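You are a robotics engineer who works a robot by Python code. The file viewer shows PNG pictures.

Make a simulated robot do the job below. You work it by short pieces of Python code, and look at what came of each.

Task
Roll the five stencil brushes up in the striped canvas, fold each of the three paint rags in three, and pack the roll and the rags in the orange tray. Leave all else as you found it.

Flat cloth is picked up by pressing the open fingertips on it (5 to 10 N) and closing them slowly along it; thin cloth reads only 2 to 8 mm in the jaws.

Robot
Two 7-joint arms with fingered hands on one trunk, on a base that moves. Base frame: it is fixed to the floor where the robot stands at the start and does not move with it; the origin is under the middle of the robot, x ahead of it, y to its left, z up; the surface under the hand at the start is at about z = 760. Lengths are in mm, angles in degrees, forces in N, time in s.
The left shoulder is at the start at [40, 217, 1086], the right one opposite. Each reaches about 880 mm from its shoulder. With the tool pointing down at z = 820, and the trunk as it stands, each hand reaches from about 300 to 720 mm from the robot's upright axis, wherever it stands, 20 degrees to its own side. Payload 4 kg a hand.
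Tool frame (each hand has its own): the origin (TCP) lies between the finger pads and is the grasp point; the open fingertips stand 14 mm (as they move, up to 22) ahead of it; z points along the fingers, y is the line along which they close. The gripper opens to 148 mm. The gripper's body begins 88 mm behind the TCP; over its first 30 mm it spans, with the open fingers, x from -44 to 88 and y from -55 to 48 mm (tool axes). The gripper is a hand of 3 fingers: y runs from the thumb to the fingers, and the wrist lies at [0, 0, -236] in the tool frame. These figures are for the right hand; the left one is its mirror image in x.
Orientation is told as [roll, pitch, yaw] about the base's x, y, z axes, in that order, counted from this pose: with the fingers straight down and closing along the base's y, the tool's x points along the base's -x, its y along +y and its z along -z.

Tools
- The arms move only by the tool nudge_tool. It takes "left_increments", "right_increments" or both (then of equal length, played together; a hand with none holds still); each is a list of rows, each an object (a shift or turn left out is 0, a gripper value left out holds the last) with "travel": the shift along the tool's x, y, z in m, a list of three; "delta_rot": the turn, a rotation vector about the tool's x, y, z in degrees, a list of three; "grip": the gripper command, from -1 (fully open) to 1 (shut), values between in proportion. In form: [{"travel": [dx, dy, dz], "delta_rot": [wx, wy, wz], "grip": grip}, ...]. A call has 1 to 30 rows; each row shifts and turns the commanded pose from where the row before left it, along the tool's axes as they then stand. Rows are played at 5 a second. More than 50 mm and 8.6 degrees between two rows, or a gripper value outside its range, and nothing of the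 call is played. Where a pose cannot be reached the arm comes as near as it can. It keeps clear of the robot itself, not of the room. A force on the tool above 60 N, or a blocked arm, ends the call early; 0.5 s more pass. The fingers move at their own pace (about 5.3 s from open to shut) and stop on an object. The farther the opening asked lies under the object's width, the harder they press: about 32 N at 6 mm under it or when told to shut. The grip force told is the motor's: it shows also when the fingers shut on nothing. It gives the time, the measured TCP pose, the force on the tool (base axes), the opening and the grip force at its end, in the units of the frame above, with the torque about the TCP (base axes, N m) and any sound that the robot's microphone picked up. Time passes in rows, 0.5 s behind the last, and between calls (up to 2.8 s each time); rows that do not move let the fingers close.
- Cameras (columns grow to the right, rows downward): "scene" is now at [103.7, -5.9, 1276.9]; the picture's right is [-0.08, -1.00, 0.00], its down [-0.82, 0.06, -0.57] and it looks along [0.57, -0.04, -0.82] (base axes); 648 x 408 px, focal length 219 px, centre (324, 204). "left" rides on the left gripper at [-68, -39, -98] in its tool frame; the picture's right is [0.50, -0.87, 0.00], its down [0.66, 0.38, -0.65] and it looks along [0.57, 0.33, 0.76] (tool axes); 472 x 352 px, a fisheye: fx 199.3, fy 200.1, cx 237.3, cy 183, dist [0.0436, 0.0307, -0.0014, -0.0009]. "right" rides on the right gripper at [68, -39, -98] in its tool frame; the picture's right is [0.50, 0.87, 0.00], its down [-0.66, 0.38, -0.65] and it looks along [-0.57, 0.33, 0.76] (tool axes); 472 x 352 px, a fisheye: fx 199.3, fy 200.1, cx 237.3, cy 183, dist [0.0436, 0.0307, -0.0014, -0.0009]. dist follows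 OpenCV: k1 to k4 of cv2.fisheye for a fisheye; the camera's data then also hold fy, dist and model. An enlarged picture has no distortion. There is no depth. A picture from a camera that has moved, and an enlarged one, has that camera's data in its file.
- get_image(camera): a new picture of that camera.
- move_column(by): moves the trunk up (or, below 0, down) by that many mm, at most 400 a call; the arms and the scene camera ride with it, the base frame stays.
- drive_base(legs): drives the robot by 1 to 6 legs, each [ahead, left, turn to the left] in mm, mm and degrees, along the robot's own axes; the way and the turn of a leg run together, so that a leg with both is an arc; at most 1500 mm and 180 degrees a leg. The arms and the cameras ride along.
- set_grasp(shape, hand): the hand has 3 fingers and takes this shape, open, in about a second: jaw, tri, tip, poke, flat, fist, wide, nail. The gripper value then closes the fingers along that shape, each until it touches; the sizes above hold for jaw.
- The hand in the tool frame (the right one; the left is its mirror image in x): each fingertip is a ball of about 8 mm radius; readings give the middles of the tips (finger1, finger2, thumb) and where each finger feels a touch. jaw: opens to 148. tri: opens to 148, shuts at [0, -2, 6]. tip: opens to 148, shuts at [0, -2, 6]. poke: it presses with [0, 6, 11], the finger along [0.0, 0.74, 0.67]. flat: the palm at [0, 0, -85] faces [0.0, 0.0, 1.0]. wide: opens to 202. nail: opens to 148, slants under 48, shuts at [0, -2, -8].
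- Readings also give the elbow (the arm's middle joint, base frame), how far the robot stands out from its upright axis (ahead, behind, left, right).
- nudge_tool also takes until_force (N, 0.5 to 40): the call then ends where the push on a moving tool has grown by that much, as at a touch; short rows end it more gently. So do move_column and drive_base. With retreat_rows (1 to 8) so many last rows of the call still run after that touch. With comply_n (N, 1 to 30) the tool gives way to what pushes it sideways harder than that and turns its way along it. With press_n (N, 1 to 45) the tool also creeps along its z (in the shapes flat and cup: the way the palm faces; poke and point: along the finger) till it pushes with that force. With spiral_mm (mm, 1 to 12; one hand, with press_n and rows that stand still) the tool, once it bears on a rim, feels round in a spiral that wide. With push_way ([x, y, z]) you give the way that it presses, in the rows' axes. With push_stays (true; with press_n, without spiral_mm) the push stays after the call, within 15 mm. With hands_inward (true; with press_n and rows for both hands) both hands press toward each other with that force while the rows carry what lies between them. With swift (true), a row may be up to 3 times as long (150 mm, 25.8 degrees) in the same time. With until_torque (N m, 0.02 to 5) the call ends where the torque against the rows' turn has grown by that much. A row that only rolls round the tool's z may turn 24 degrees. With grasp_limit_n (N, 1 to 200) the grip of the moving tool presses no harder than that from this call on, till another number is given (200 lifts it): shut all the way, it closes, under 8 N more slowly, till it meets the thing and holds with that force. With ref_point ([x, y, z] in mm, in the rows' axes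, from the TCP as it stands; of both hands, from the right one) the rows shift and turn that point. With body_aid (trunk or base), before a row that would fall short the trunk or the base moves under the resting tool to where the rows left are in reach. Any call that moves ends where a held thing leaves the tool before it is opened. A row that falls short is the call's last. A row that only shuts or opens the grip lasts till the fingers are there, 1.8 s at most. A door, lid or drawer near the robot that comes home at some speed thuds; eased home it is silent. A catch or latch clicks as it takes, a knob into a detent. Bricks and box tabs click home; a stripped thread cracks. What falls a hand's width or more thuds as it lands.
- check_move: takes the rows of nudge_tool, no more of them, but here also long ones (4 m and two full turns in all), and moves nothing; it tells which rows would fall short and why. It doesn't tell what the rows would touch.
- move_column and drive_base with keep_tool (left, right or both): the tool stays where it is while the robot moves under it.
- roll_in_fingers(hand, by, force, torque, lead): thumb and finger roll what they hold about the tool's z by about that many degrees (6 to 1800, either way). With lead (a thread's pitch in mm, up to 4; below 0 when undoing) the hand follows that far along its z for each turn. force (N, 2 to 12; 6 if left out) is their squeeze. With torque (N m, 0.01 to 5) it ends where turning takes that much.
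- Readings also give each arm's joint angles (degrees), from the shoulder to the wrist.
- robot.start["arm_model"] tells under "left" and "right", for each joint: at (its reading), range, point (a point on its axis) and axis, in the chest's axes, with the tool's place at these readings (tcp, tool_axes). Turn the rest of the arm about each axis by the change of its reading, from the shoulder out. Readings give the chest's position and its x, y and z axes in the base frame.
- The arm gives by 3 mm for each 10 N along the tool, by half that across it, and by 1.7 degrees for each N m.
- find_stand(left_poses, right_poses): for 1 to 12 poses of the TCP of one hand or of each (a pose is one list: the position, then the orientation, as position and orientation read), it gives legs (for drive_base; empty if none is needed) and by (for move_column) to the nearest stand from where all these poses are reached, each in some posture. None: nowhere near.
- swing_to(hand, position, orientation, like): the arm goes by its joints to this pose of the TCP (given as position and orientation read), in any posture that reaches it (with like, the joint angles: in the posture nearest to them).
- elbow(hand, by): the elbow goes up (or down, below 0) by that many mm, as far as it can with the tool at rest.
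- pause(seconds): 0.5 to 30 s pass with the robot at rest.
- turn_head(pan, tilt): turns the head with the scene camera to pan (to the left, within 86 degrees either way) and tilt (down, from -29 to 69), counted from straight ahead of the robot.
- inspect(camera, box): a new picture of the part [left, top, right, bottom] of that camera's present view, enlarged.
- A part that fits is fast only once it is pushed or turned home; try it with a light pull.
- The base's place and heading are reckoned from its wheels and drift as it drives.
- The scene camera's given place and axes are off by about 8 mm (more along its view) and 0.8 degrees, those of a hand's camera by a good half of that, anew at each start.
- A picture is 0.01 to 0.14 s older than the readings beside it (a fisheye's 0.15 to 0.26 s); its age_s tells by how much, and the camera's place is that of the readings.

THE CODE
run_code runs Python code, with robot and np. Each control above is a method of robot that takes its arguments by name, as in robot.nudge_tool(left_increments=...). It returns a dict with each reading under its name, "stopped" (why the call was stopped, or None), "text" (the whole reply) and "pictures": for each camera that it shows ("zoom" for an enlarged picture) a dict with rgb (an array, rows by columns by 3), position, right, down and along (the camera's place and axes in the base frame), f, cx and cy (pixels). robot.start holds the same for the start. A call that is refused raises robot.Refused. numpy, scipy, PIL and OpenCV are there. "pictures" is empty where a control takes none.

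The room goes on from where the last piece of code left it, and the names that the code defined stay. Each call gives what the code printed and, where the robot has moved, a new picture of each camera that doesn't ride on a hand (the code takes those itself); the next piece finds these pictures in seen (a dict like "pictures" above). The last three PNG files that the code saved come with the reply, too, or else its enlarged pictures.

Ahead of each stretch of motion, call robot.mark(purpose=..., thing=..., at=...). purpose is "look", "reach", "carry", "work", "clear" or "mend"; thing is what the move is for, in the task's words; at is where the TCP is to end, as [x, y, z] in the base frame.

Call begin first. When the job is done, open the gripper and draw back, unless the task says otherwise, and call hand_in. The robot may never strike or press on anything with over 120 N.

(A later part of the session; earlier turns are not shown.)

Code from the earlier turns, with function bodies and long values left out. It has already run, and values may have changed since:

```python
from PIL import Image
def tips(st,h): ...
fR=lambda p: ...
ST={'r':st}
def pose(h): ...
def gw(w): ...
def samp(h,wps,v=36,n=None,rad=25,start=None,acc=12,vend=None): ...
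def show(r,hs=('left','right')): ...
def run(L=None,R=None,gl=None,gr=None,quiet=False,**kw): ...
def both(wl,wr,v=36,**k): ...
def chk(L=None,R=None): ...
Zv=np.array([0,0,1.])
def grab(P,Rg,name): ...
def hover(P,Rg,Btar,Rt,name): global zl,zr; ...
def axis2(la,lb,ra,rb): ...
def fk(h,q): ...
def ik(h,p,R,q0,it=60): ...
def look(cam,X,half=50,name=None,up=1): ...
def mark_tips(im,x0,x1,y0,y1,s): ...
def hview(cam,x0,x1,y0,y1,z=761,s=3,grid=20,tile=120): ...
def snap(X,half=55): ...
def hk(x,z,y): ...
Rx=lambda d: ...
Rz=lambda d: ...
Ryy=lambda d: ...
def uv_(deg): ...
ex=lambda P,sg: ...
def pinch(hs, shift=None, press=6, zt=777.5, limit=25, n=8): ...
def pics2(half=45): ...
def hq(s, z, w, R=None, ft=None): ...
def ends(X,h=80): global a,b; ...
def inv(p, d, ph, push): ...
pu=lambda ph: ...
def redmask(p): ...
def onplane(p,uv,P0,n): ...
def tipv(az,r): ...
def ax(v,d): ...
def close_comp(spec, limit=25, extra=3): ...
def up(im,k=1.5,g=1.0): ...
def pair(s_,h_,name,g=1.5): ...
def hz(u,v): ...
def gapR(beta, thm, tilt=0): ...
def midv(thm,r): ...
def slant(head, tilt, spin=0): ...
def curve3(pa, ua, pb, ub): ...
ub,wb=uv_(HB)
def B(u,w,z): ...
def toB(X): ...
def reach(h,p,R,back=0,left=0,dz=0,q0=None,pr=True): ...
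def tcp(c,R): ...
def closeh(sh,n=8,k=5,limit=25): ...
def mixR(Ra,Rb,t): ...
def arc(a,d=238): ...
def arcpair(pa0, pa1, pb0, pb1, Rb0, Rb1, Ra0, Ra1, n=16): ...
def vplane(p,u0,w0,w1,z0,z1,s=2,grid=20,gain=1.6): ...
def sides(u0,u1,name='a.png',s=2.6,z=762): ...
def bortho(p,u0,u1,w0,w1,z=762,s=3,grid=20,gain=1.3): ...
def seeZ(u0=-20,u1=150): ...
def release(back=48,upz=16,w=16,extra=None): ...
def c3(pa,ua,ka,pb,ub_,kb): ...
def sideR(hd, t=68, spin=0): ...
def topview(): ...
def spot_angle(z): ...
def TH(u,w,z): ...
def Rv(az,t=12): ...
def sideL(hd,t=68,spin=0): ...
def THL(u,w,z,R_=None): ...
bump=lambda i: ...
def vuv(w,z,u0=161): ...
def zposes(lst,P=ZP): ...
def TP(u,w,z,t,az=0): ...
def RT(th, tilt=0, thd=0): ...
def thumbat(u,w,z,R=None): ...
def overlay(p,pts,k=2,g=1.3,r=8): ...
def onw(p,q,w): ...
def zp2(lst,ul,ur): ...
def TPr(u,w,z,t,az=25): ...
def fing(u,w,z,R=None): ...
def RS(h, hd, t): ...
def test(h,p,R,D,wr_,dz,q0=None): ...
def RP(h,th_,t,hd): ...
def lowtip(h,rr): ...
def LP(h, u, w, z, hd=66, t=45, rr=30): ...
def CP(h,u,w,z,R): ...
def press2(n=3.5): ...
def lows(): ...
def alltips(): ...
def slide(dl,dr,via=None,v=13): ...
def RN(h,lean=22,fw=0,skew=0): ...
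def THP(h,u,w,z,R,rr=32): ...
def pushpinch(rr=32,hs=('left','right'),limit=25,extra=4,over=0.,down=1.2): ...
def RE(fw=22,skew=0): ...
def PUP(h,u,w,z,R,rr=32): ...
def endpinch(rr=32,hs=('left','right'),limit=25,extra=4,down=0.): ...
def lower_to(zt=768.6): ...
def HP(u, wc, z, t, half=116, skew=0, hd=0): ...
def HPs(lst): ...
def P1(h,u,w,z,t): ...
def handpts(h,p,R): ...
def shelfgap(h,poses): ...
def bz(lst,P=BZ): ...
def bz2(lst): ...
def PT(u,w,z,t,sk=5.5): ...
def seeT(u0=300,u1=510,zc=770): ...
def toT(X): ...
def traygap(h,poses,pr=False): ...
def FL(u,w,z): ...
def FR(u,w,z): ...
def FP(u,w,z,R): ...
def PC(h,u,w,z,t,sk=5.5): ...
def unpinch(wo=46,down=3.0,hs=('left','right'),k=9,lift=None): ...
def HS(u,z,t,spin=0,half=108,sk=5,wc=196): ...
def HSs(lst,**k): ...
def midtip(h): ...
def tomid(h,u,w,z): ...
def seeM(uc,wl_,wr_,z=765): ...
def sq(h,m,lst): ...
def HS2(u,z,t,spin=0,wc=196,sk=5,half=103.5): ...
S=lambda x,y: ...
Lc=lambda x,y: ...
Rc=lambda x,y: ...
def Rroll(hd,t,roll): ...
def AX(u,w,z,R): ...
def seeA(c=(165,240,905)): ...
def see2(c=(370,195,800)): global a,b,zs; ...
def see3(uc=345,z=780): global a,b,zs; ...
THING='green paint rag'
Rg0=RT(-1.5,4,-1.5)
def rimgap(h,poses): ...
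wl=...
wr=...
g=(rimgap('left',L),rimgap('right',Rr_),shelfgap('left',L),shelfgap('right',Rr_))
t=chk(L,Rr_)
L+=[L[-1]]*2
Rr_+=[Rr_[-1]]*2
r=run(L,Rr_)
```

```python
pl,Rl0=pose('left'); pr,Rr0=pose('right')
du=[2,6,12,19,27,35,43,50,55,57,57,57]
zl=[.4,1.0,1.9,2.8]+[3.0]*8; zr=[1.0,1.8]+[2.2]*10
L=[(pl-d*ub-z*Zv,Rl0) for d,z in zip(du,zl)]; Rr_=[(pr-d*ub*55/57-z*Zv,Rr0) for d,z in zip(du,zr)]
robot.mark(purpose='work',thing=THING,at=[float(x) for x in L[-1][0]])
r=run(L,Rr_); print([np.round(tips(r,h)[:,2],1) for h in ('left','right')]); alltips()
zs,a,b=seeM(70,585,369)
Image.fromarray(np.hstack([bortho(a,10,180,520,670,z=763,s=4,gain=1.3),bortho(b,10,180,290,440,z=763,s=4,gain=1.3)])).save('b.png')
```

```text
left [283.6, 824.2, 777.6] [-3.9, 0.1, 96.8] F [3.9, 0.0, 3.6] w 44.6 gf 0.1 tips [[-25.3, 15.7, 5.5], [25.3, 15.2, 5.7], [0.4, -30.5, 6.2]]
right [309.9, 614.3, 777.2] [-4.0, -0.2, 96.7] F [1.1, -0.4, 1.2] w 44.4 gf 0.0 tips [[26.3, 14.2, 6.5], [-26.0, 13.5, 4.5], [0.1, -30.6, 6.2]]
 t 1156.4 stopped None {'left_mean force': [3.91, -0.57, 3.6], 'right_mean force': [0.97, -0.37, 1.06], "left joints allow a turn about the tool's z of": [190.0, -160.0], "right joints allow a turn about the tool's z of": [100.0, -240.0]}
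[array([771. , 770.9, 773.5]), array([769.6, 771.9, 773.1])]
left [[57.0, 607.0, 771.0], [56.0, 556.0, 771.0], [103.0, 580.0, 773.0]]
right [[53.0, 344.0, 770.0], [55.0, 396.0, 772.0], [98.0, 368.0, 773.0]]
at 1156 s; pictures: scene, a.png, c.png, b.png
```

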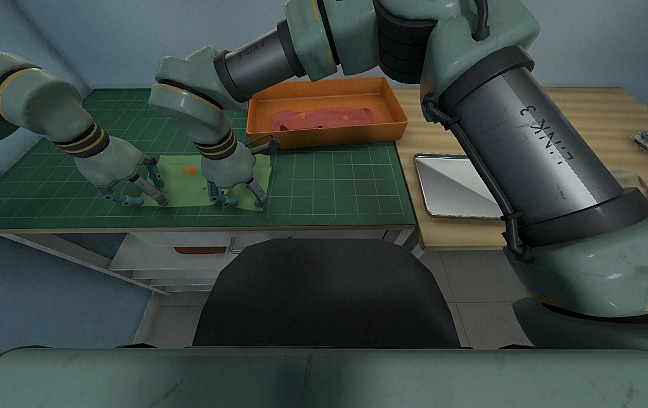

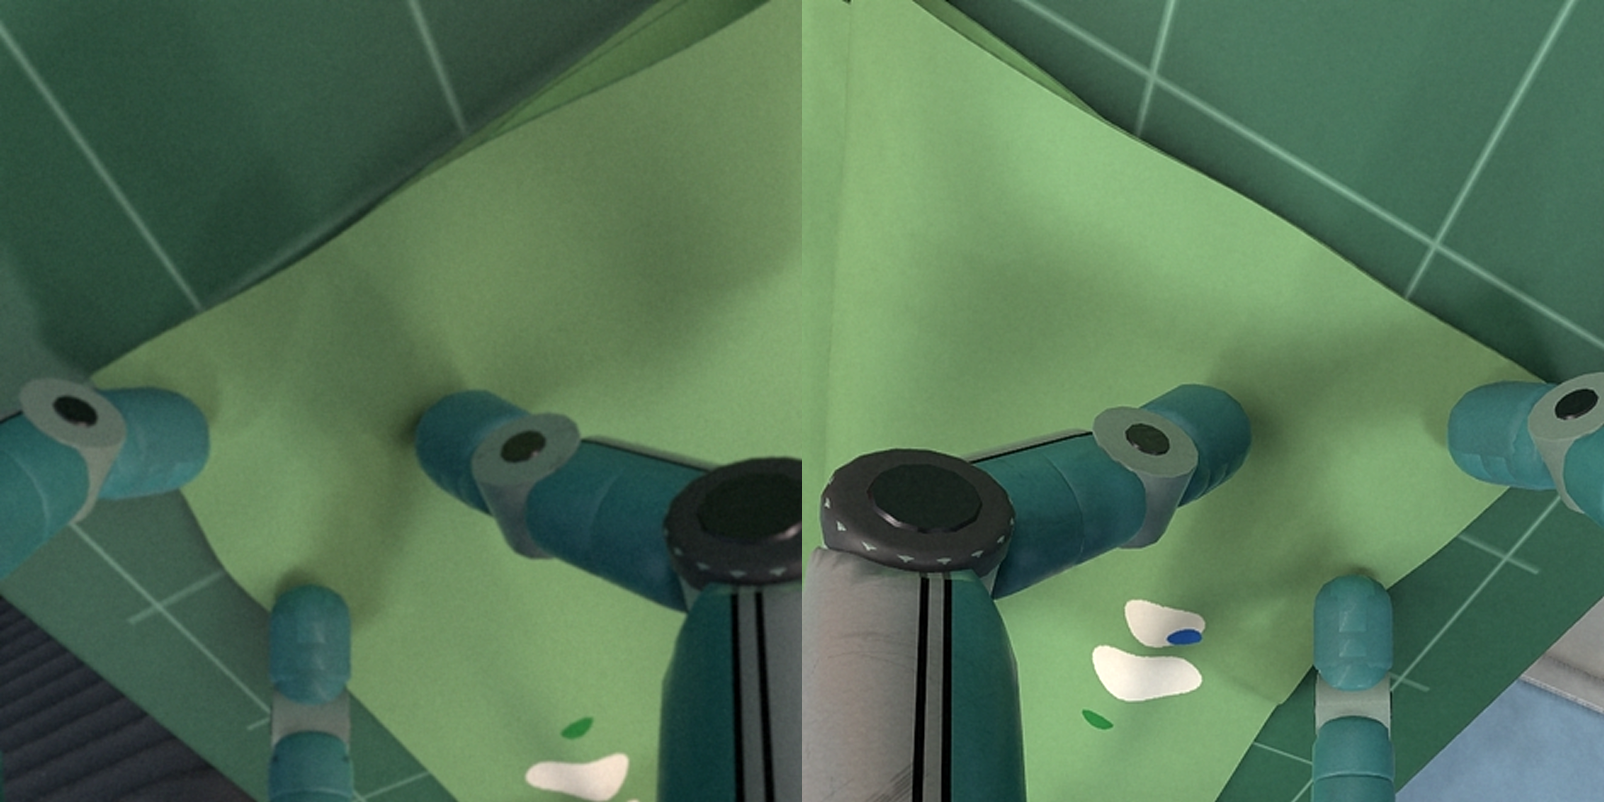

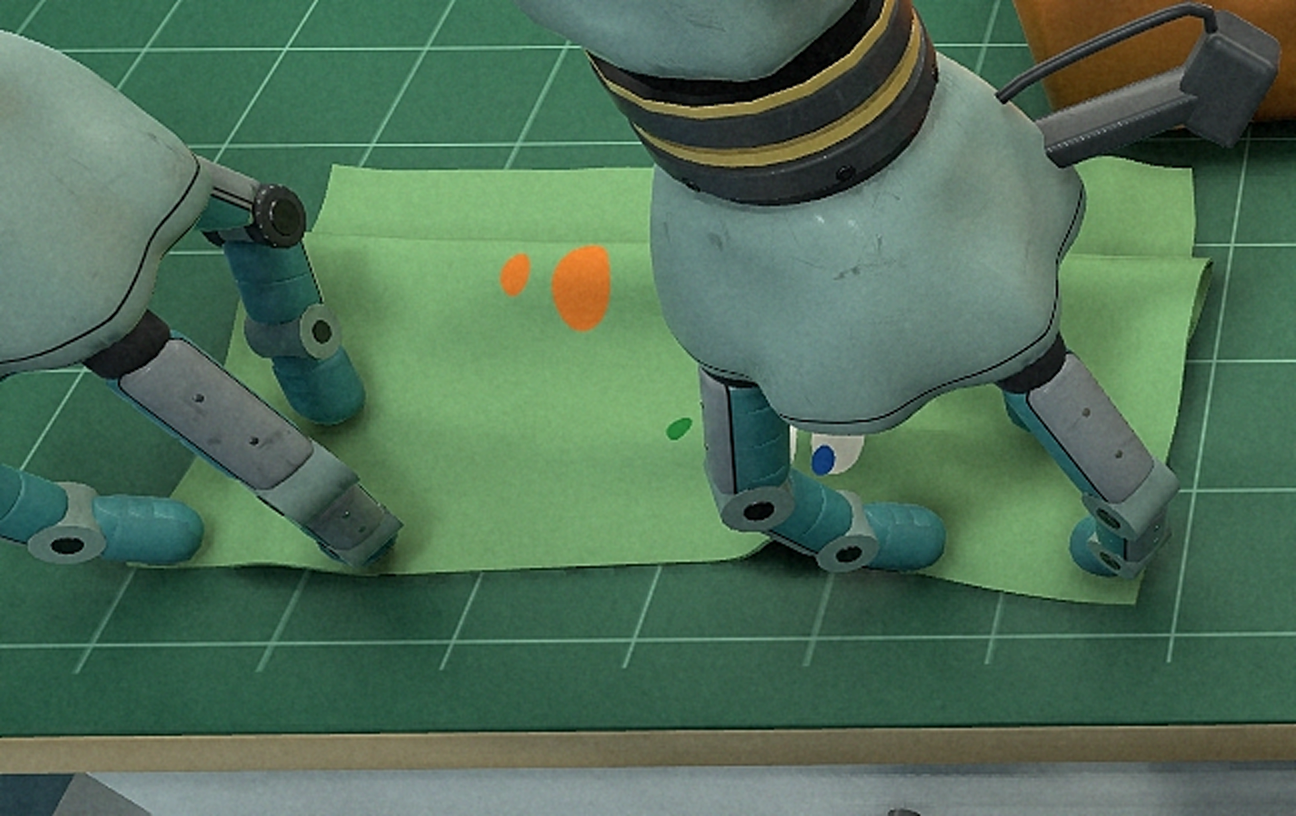

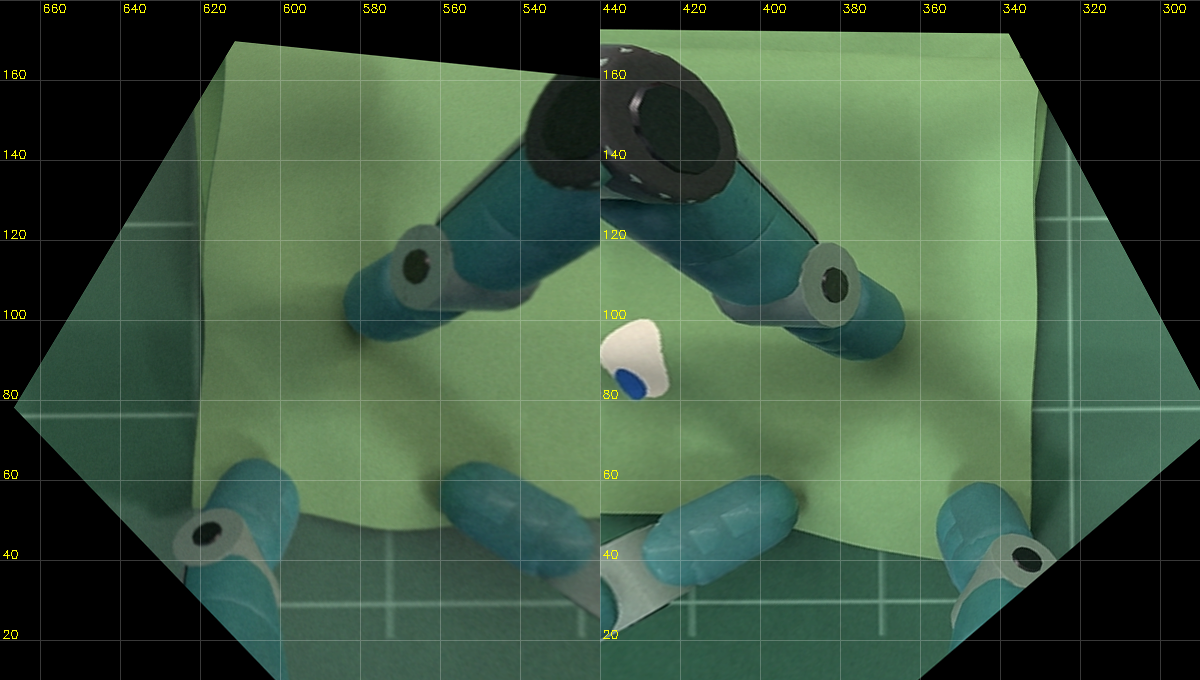

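```python
robot.mark(purpose='reach',thing=THING,at=[float(x) for x in AX(62,576,770,Rg0)[0]])
Rg1=RT(-1.5,0.5,-1.5)
P={}
for h in ('left','right'):
    p,R=pose(h); m=np.array([0,15,6.]); c=p+R@m
    P[h]=[(c-mixR(R,Rg1,f)@m+1.0*ub*f,mixR(R,Rg1,f)) for f in (.5,1,1)]
r=run(P['left'],P['right'],gl=gw(40),gr=gw(40),quiet=True)
r=robot.nudge_tool(**{h+'_increments':[{'travel':[0,0,0.0005]},{},{},{},{}] for h in ('left','right')},press_n=7); ST['r']=r
show(r); print([np.round(tips(r,h)[:,2],1) for h in ('left','right')]); alltips()
r=closeh({'left':-9*ub-5*wb,'right':-9*ub+5*wb},n=12,k=7); alltips()
zs,a,b=seeM(50,575,375)
```

```text
left [284.0, 823.7, 776.7] [-0.5, -0.1, 96.7] F [0.0, -1.8, 6.9] w 41.6 gf 0.1 tips [[-25.2, 14.1, 7.0], [25.1, 14.0, 5.8], [-0.2, -27.3, 4.6]]
right [310.6, 614.1, 775.8] [-0.2, 0.0, 97.2] F [0.2, -1.6, 8.0] w 40.6 gf 0.2 tips [[25.7, 13.8, 6.2], [-24.2, 13.7, 6.0], [-0.4, -28.1, 6.3]]
 t 1159.6 stopped None {'left_mean force': [0.8, -1.82, 6.26], 'right_mean force': [-0.06, -1.38, 6.24], "left joints allow a turn about the tool's z of": [180.0, -160.0], "right joints allow a turn about the tool's z of": [100.0, -240.0]}
[array([769.6, 770.7, 772.3]), array([769.6, 769.8, 769.6])]
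left [[59.0, 606.0, 770.0], [57.0, 556.0, 771.0], [99.0, 580.0, 772.0]]
right [[54.0, 344.0, 770.0], [55.0, 394.0, 770.0], [96.0, 369.0, 770.0]]
left [275.9, 817.5, 773.6] [-0.6, -0.2, 96.8] F [1.4, -1.2, -0.3] w 10.6 gf 25.7 tips [[-5.8, 6.0, 1.1], [7.0, 5.4, 0.8], [0.1, -1.4, 1.9]]
right [301.7, 618.1, 773.1] [-0.3, 0.1, 97.2] F [0.2, -0.5, 0.2] w 13.0 gf 25.1 tips [[4.8, 4.0, -1.5], [-10.2, 6.7, 2.0], [-0.4, -3.3, 3.0]]
 t 1162.7 stopped None {'left_mean force': [1.42, -1.15, -0.23], 'right_mean force': [-0.08, -0.9, -0.01], "left joints allow a turn about the tool's z of": [190.0, -160.0], "right joints allow a turn about the tool's z of": [100.0, -240.0]}
left [[57.0, 581.0, 772.0], [58.0, 569.0, 773.0], [65.0, 575.0, 772.0]]
right [[56.0, 370.0, 775.0], [53.0, 385.0, 771.0], [63.0, 375.0, 770.0]]
at 1163 s; pictures: scene, a.png, c.png
```

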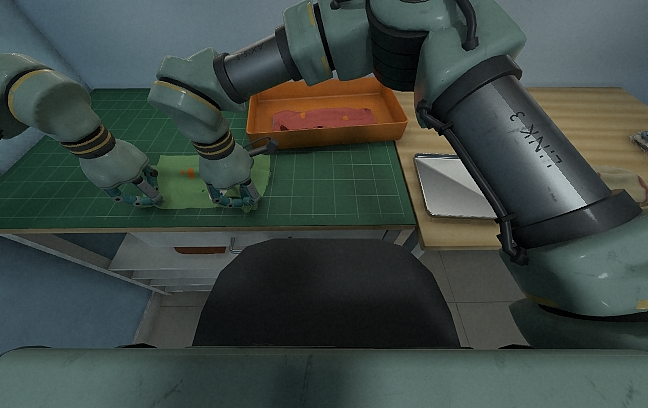

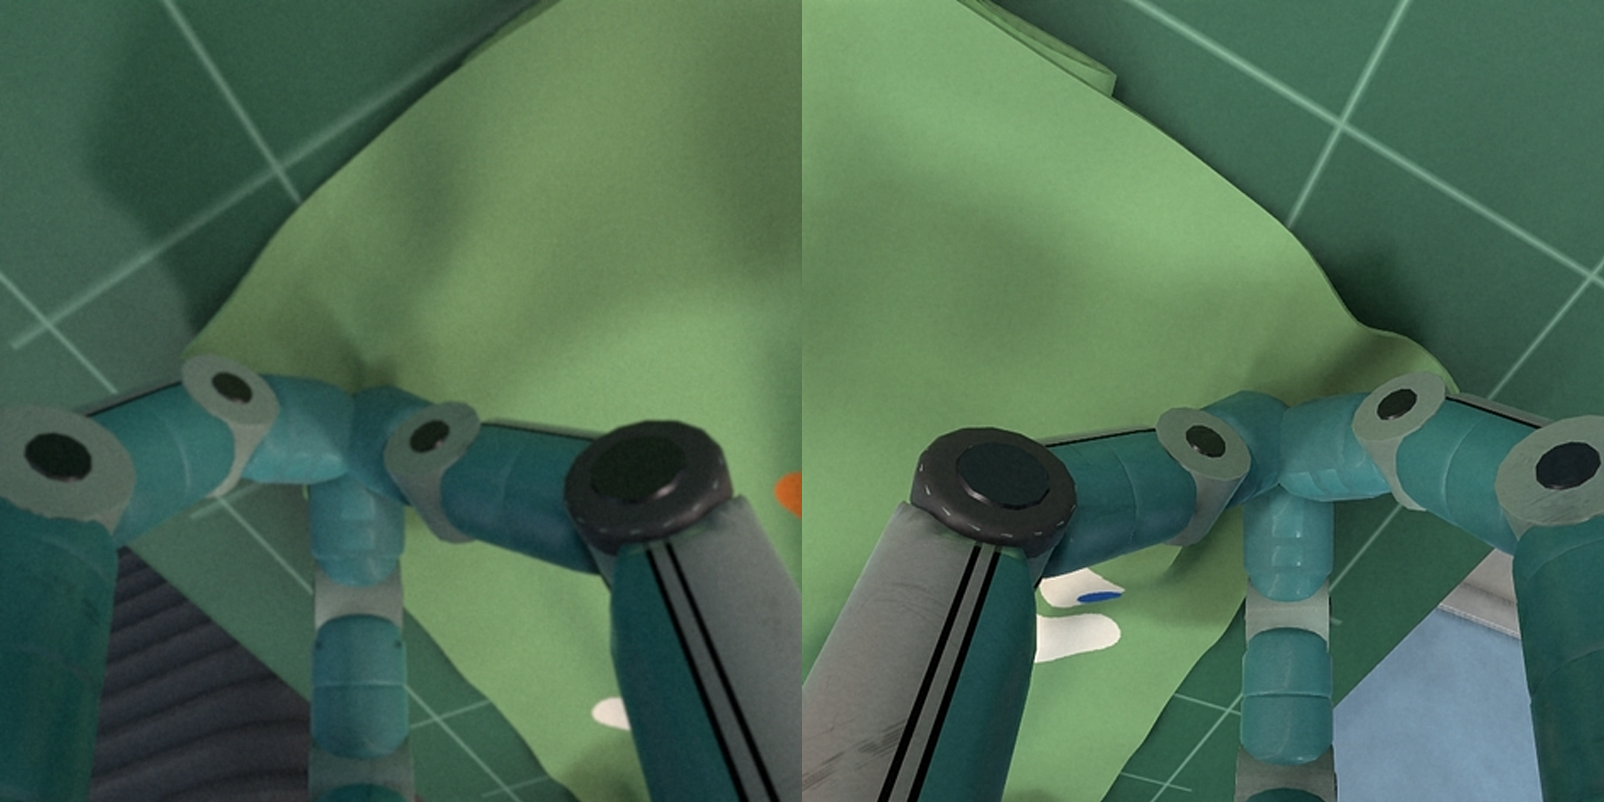

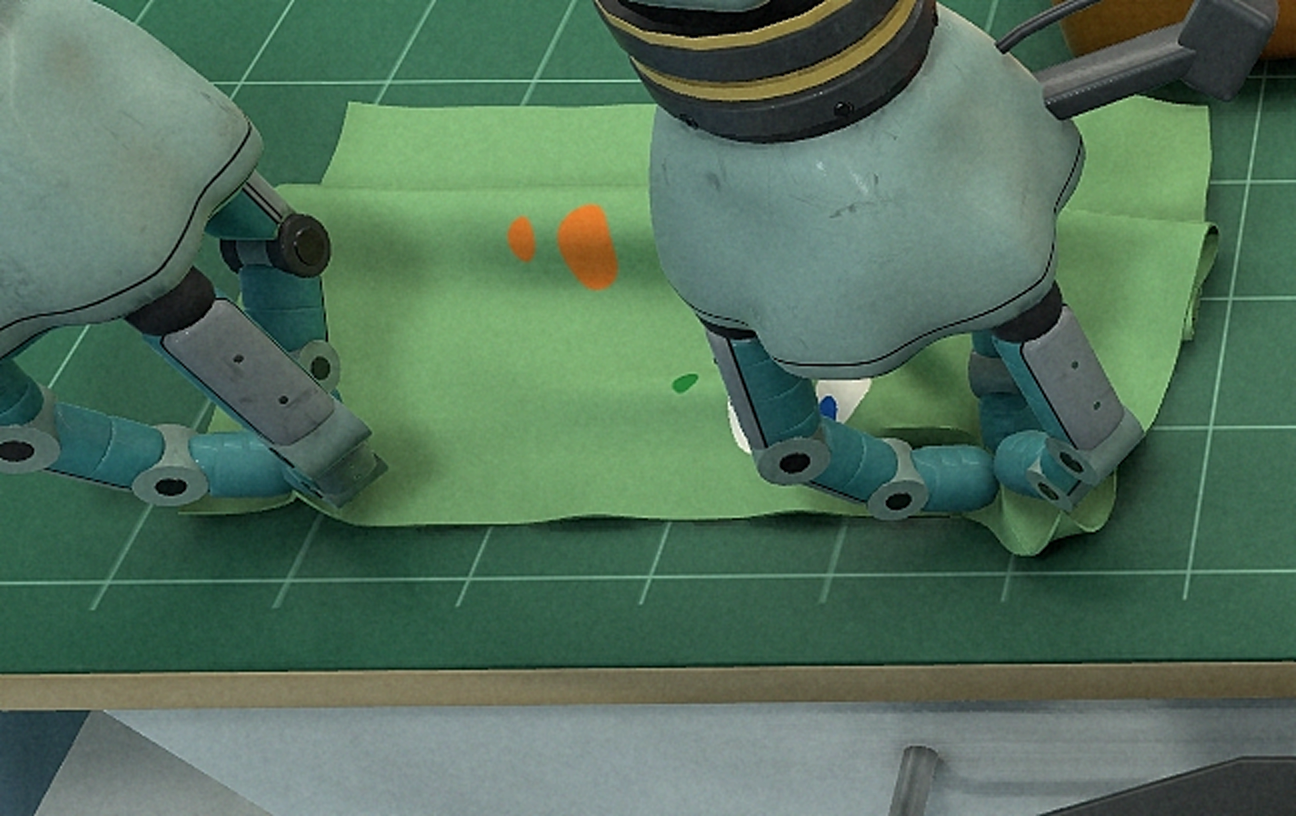

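```python
pl,Rl0=pose('left'); pr,Rr0=pose('right')
robot.mark(purpose='carry',thing=THING,at=[float(x) for x in pl+28*Zv])
L=[(pl+z*Zv+ub*z*0.15,Rl0) for z in (2,6,12,19,25,28)]; Rr_=[(pr+z*Zv+ub*z*0.15,Rr0) for z in (2,6,12,19,25,28)]
r=run(L,Rr_); alltips(); zs,a,b=seeM(50,575,375)
Image.fromarray(np.hstack([bortho(a,10,180,520,670,z=763,s=4,gain=1.3),bortho(b,10,180,290,440,z=763,s=4,gain=1.3)])).save('b.png')
```

```text
left [279.9, 818.5, 799.8] [-0.6, -0.2, 96.8] F [0.5, -1.4, -1.0] w 2.4 gf 0.2 tips [[-9.6, 7.5, 5.5], [11.0, 5.5, 5.2], [0.3, -4.1, 6.6]]
right [305.0, 618.6, 799.0] [-0.3, 0.1, 97.2] F [-0.9, -0.4, -0.7] w 12.4 gf 24.6 tips [[4.8, 4.0, -1.5], [-10.2, 6.7, 2.0], [-0.4, -3.3, 3.0]]
 t 1164.3 stopped stopped in row 6 (left hand): the held thing left the tool; the commanded pose is now the measured one {"left joints allow a turn about the tool's z of": [180.0, -160.0], "right joints allow a turn about the tool's z of": [100.0, -230.0], 'stopped in row 6 (left hand)': 'the held thing left the tool; the commanded pose is now the measured one'}
left [[60.0, 586.0, 794.0], [61.0, 565.0, 795.0], [71.0, 575.0, 793.0]]
right [[59.0, 370.0, 800.0], [57.0, 385.0, 797.0], [66.0, 375.0, 796.0]]
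at 1165 s; pictures: scene, a.png, c.png, b.png
```

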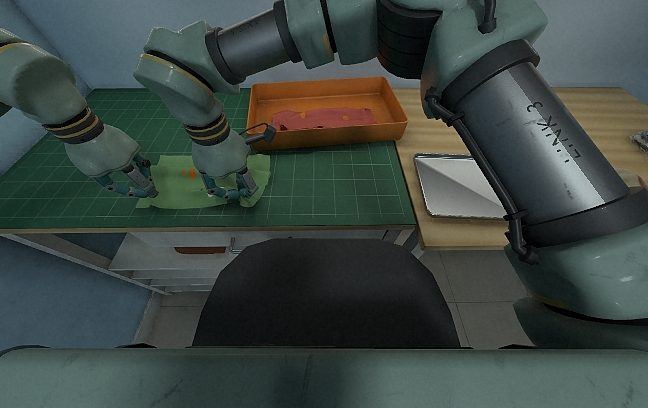

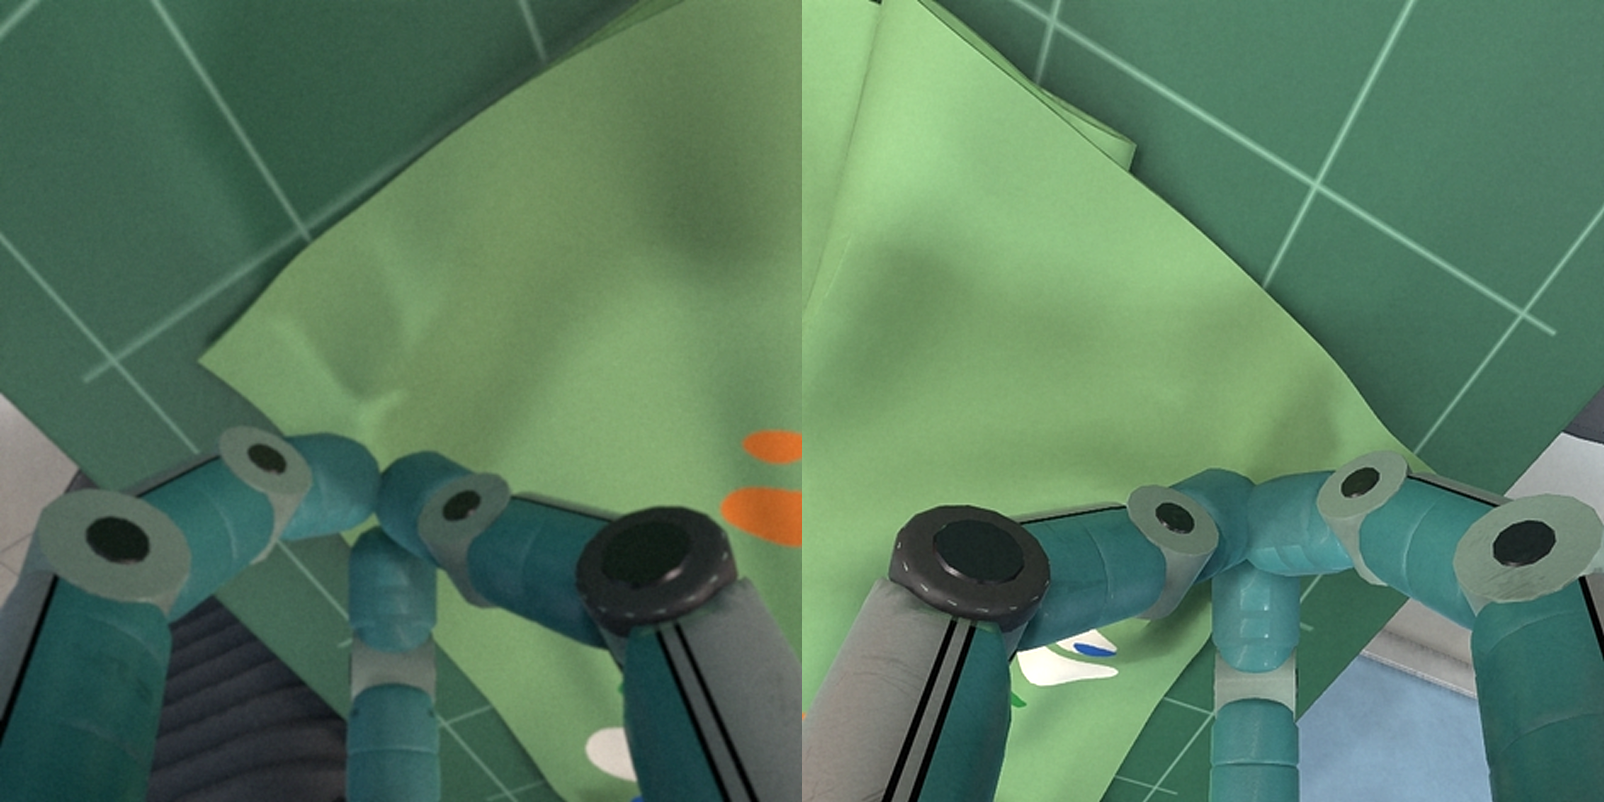

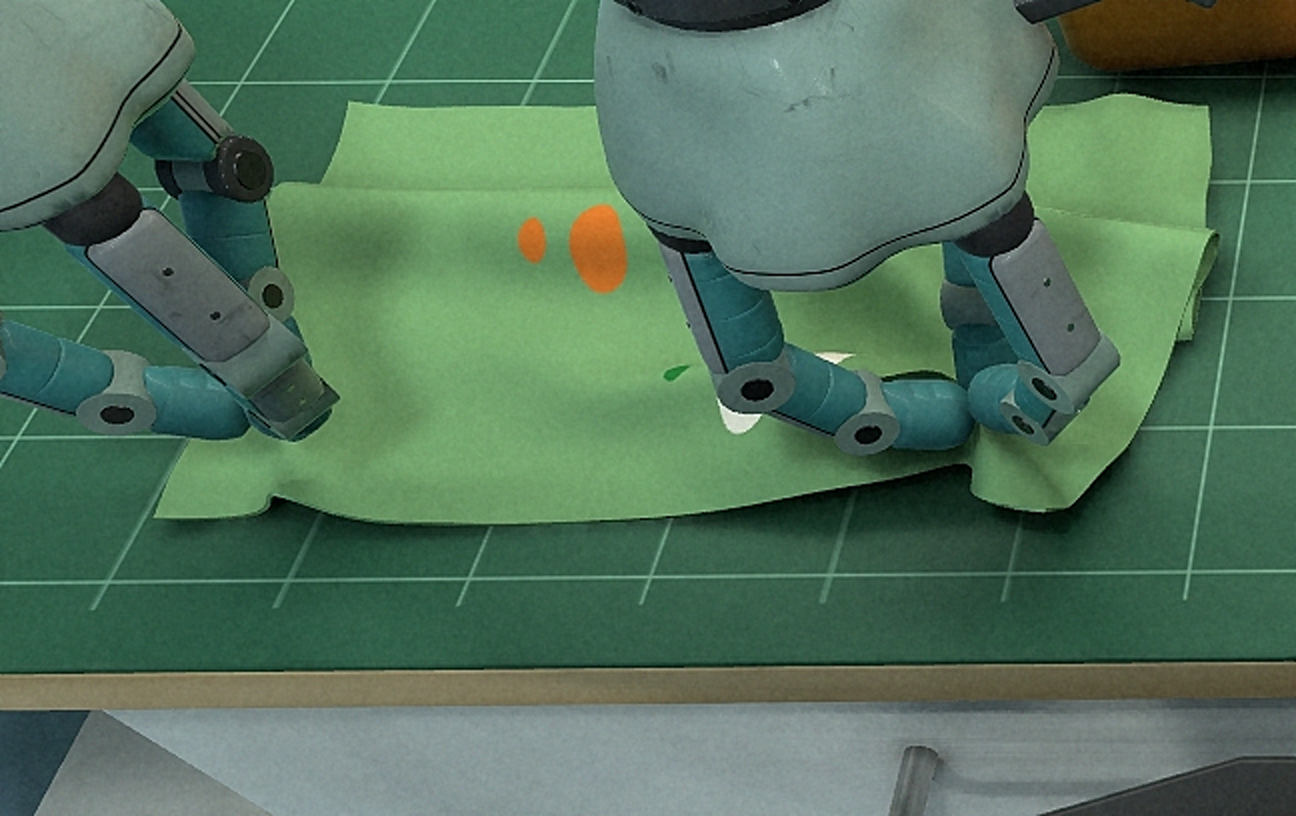

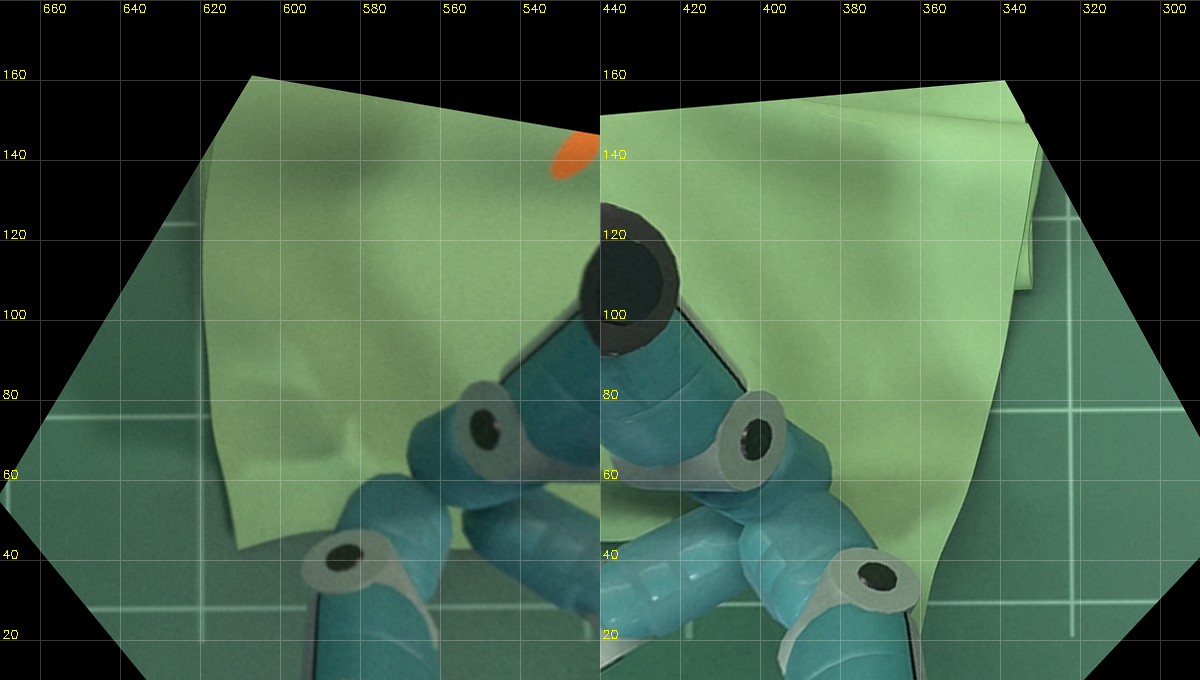

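```python
robot.mark(purpose='mend',thing=THING,at=[float(x) for x in AX(55,575,770,Rg0)[0]])
L=samp('left',[AX(79,575,790,Rg0),AX(79,575,770.9,Rg0)],v=4,acc=2,rad=5,n=13); L+=[L[-1]]
r=run(L=L,gl=gw(52)); print(np.round(tips(r,'left')[:,2],1)); alltips()
pl,Rl0=pose('left'); Rg2=RT(-1.5,-0.8,-1.5)
c0=B(62,575,769.7); m=np.array([0,17,6.])
L=[(c0-d*ub-mixR(Rg0,Rg2,f)@m,mixR(Rg0,Rg2,f)) for d,f in ((2,0),(7,0),(13,0),(19,.3),(24,.7),(26,1),(26,1),(26,1))]
r=run(L=L); print(np.round(tips(r,'left')[:,2],1)); alltips()
zs,a,b=seeM(50,575,375)
Image.fromarray(bortho(a,0,150,500,670,z=763,s=5,gain=1.3)).save('b.png')
```

```text
left [291.1, 818.9, 777.7] [-3.8, 0.0, 96.7] F [0.1, -1.6, 2.0] w 52.0 gf 0.0 tips [[-30.7, 17.1, 6.0], [28.7, 17.1, 6.1], [0.4, -33.9, 5.6]]
 t 1167.7 stopped None {"left joints allow a turn about the tool's z of": [190.0, -160.0]}
[770.6 770.5 774.4]
left [[63.0, 606.0, 771.0], [61.0, 546.0, 770.0], [113.0, 573.0, 774.0]]
right [[59.0, 370.0, 800.0], [57.0, 385.0, 797.0], [66.0, 375.0, 796.0]]
left [267.6, 815.8, 776.4] [0.4, 0.0, 96.8] F [3.7, -1.6, 3.7] w 53.6 gf 0.1 tips [[-29.4, 19.0, 5.7], [30.6, 19.4, 6.4], [0.4, -33.9, 5.6]]
 t 1169.7 stopped None {'left_mean force': [4.04, -1.25, 3.37], 'right_mean force': [-0.76, -0.27, -0.6], "left joints allow a turn about the tool's z of": [190.0, -160.0]}
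[770.8 770.1 770.6]
left [[36.0, 605.0, 771.0], [34.0, 545.0, 770.0], [89.0, 574.0, 771.0]]
right [[59.0, 370.0, 800.0], [57.0, 385.0, 797.0], [66.0, 375.0, 796.0]]
at 1170 s; pictures: scene, a.png, c.png, b.png
```

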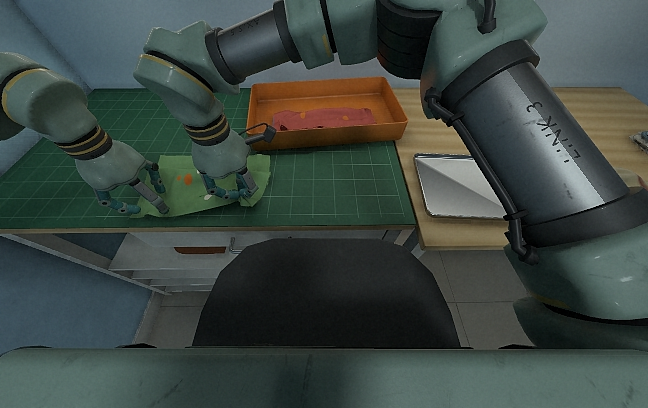

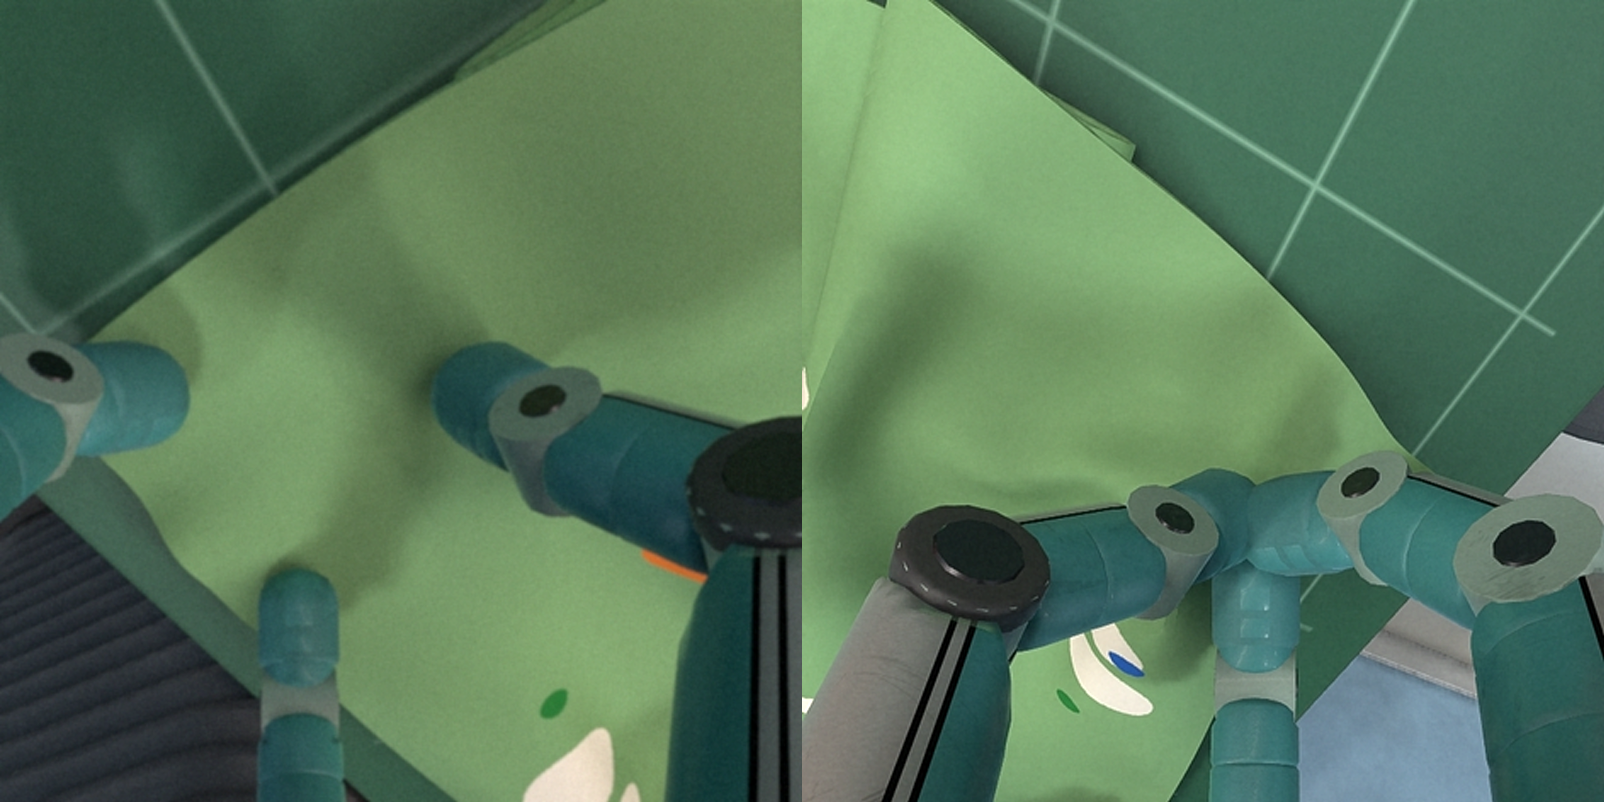

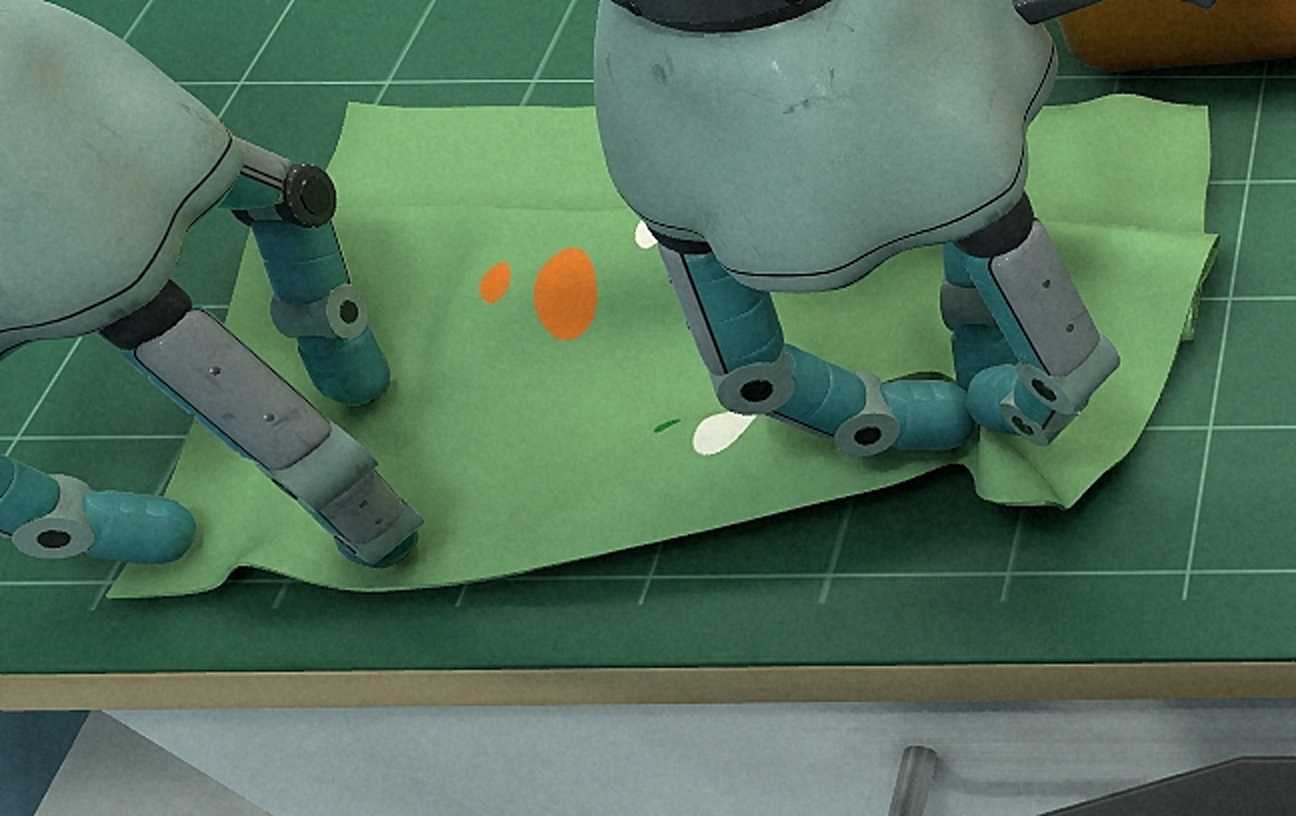

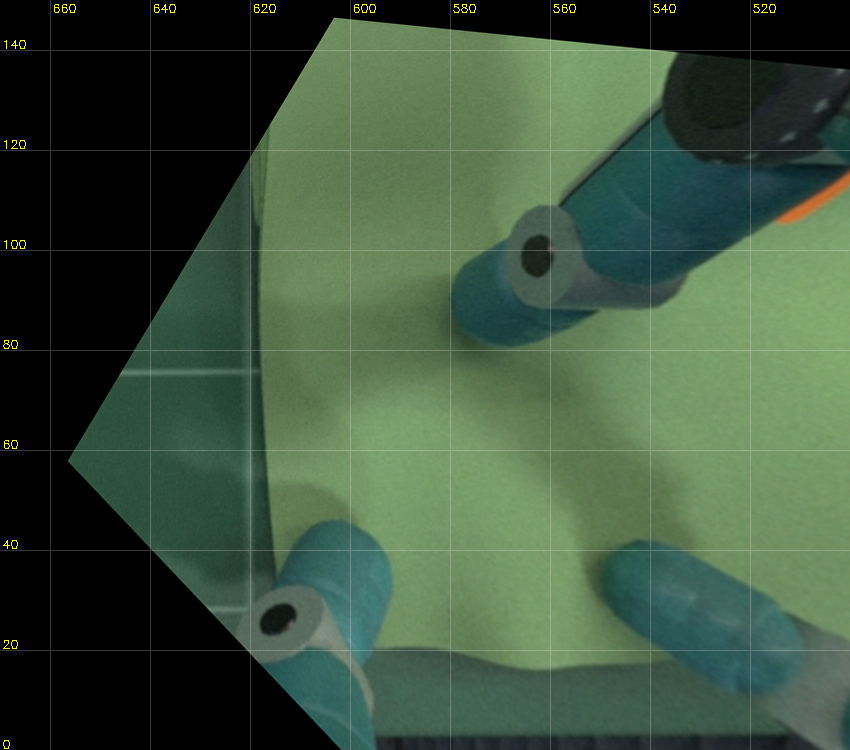

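```python
r=robot.nudge_tool(left_increments=[{'travel':[0,0,0.0005]},{},{},{}],press_n=6); ST['r']=r
show(r,['left']); print(np.round(tips(r,'left')[:,2],1))
r=closeh({'left':-10*ub-9*wb,'right':10*wb-6*ub},n=14,k=9); alltips()
zs,a,b=seeM(40,570,385)
```

```text
left [266.6, 815.1, 776.4] [0.4, -0.1, 96.9] F [1.1, -0.4, 8.7] w 53.0 gf 0.1 tips [[-30.2, 17.9, 5.8], [28.6, 18.3, 6.1], [-0.1, -34.2, 6.0]]
 t 1171.1 stopped None {'left_mean force': [1.92, -0.61, 6.57], 'right_mean force': [-0.69, -0.3, -0.6], "left joints allow a turn about the tool's z of": [190.0, -160.0]}
[770.8 770.4 770.2]
left [258.1, 805.2, 774.6] [0.5, 0.1, 96.9] F [2.4, -0.8, 1.7] w 12.0 gf 24.9 tips [[-10.5, 6.7, 2.8], [5.7, 4.3, 0.6], [-0.5, -3.5, 3.7]]
right [297.3, 627.5, 799.0] [-0.3, 0.1, 97.2] F [-0.1, -0.9, -0.3] w 12.4 gf 25.6 tips [[4.8, 4.0, -1.5], [-10.2, 6.7, 2.0], [-0.4, -3.3, 3.0]]
 t 1174.1 stopped None {'left_mean force': [2.49, -0.62, 1.38], 'right_mean force': [-0.22, -0.8, -0.46], "left joints allow a turn about the tool's z of": [190.0, -160.0], "right joints allow a turn about the tool's z of": [100.0, -240.0]}
left [[37.0, 577.0, 772.0], [39.0, 560.0, 774.0], [47.0, 566.0, 771.0]]
right [[53.0, 380.0, 800.0], [50.0, 395.0, 797.0], [60.0, 385.0, 796.0]]
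at 1174 s; pictures: scene, a.png, c.png
```

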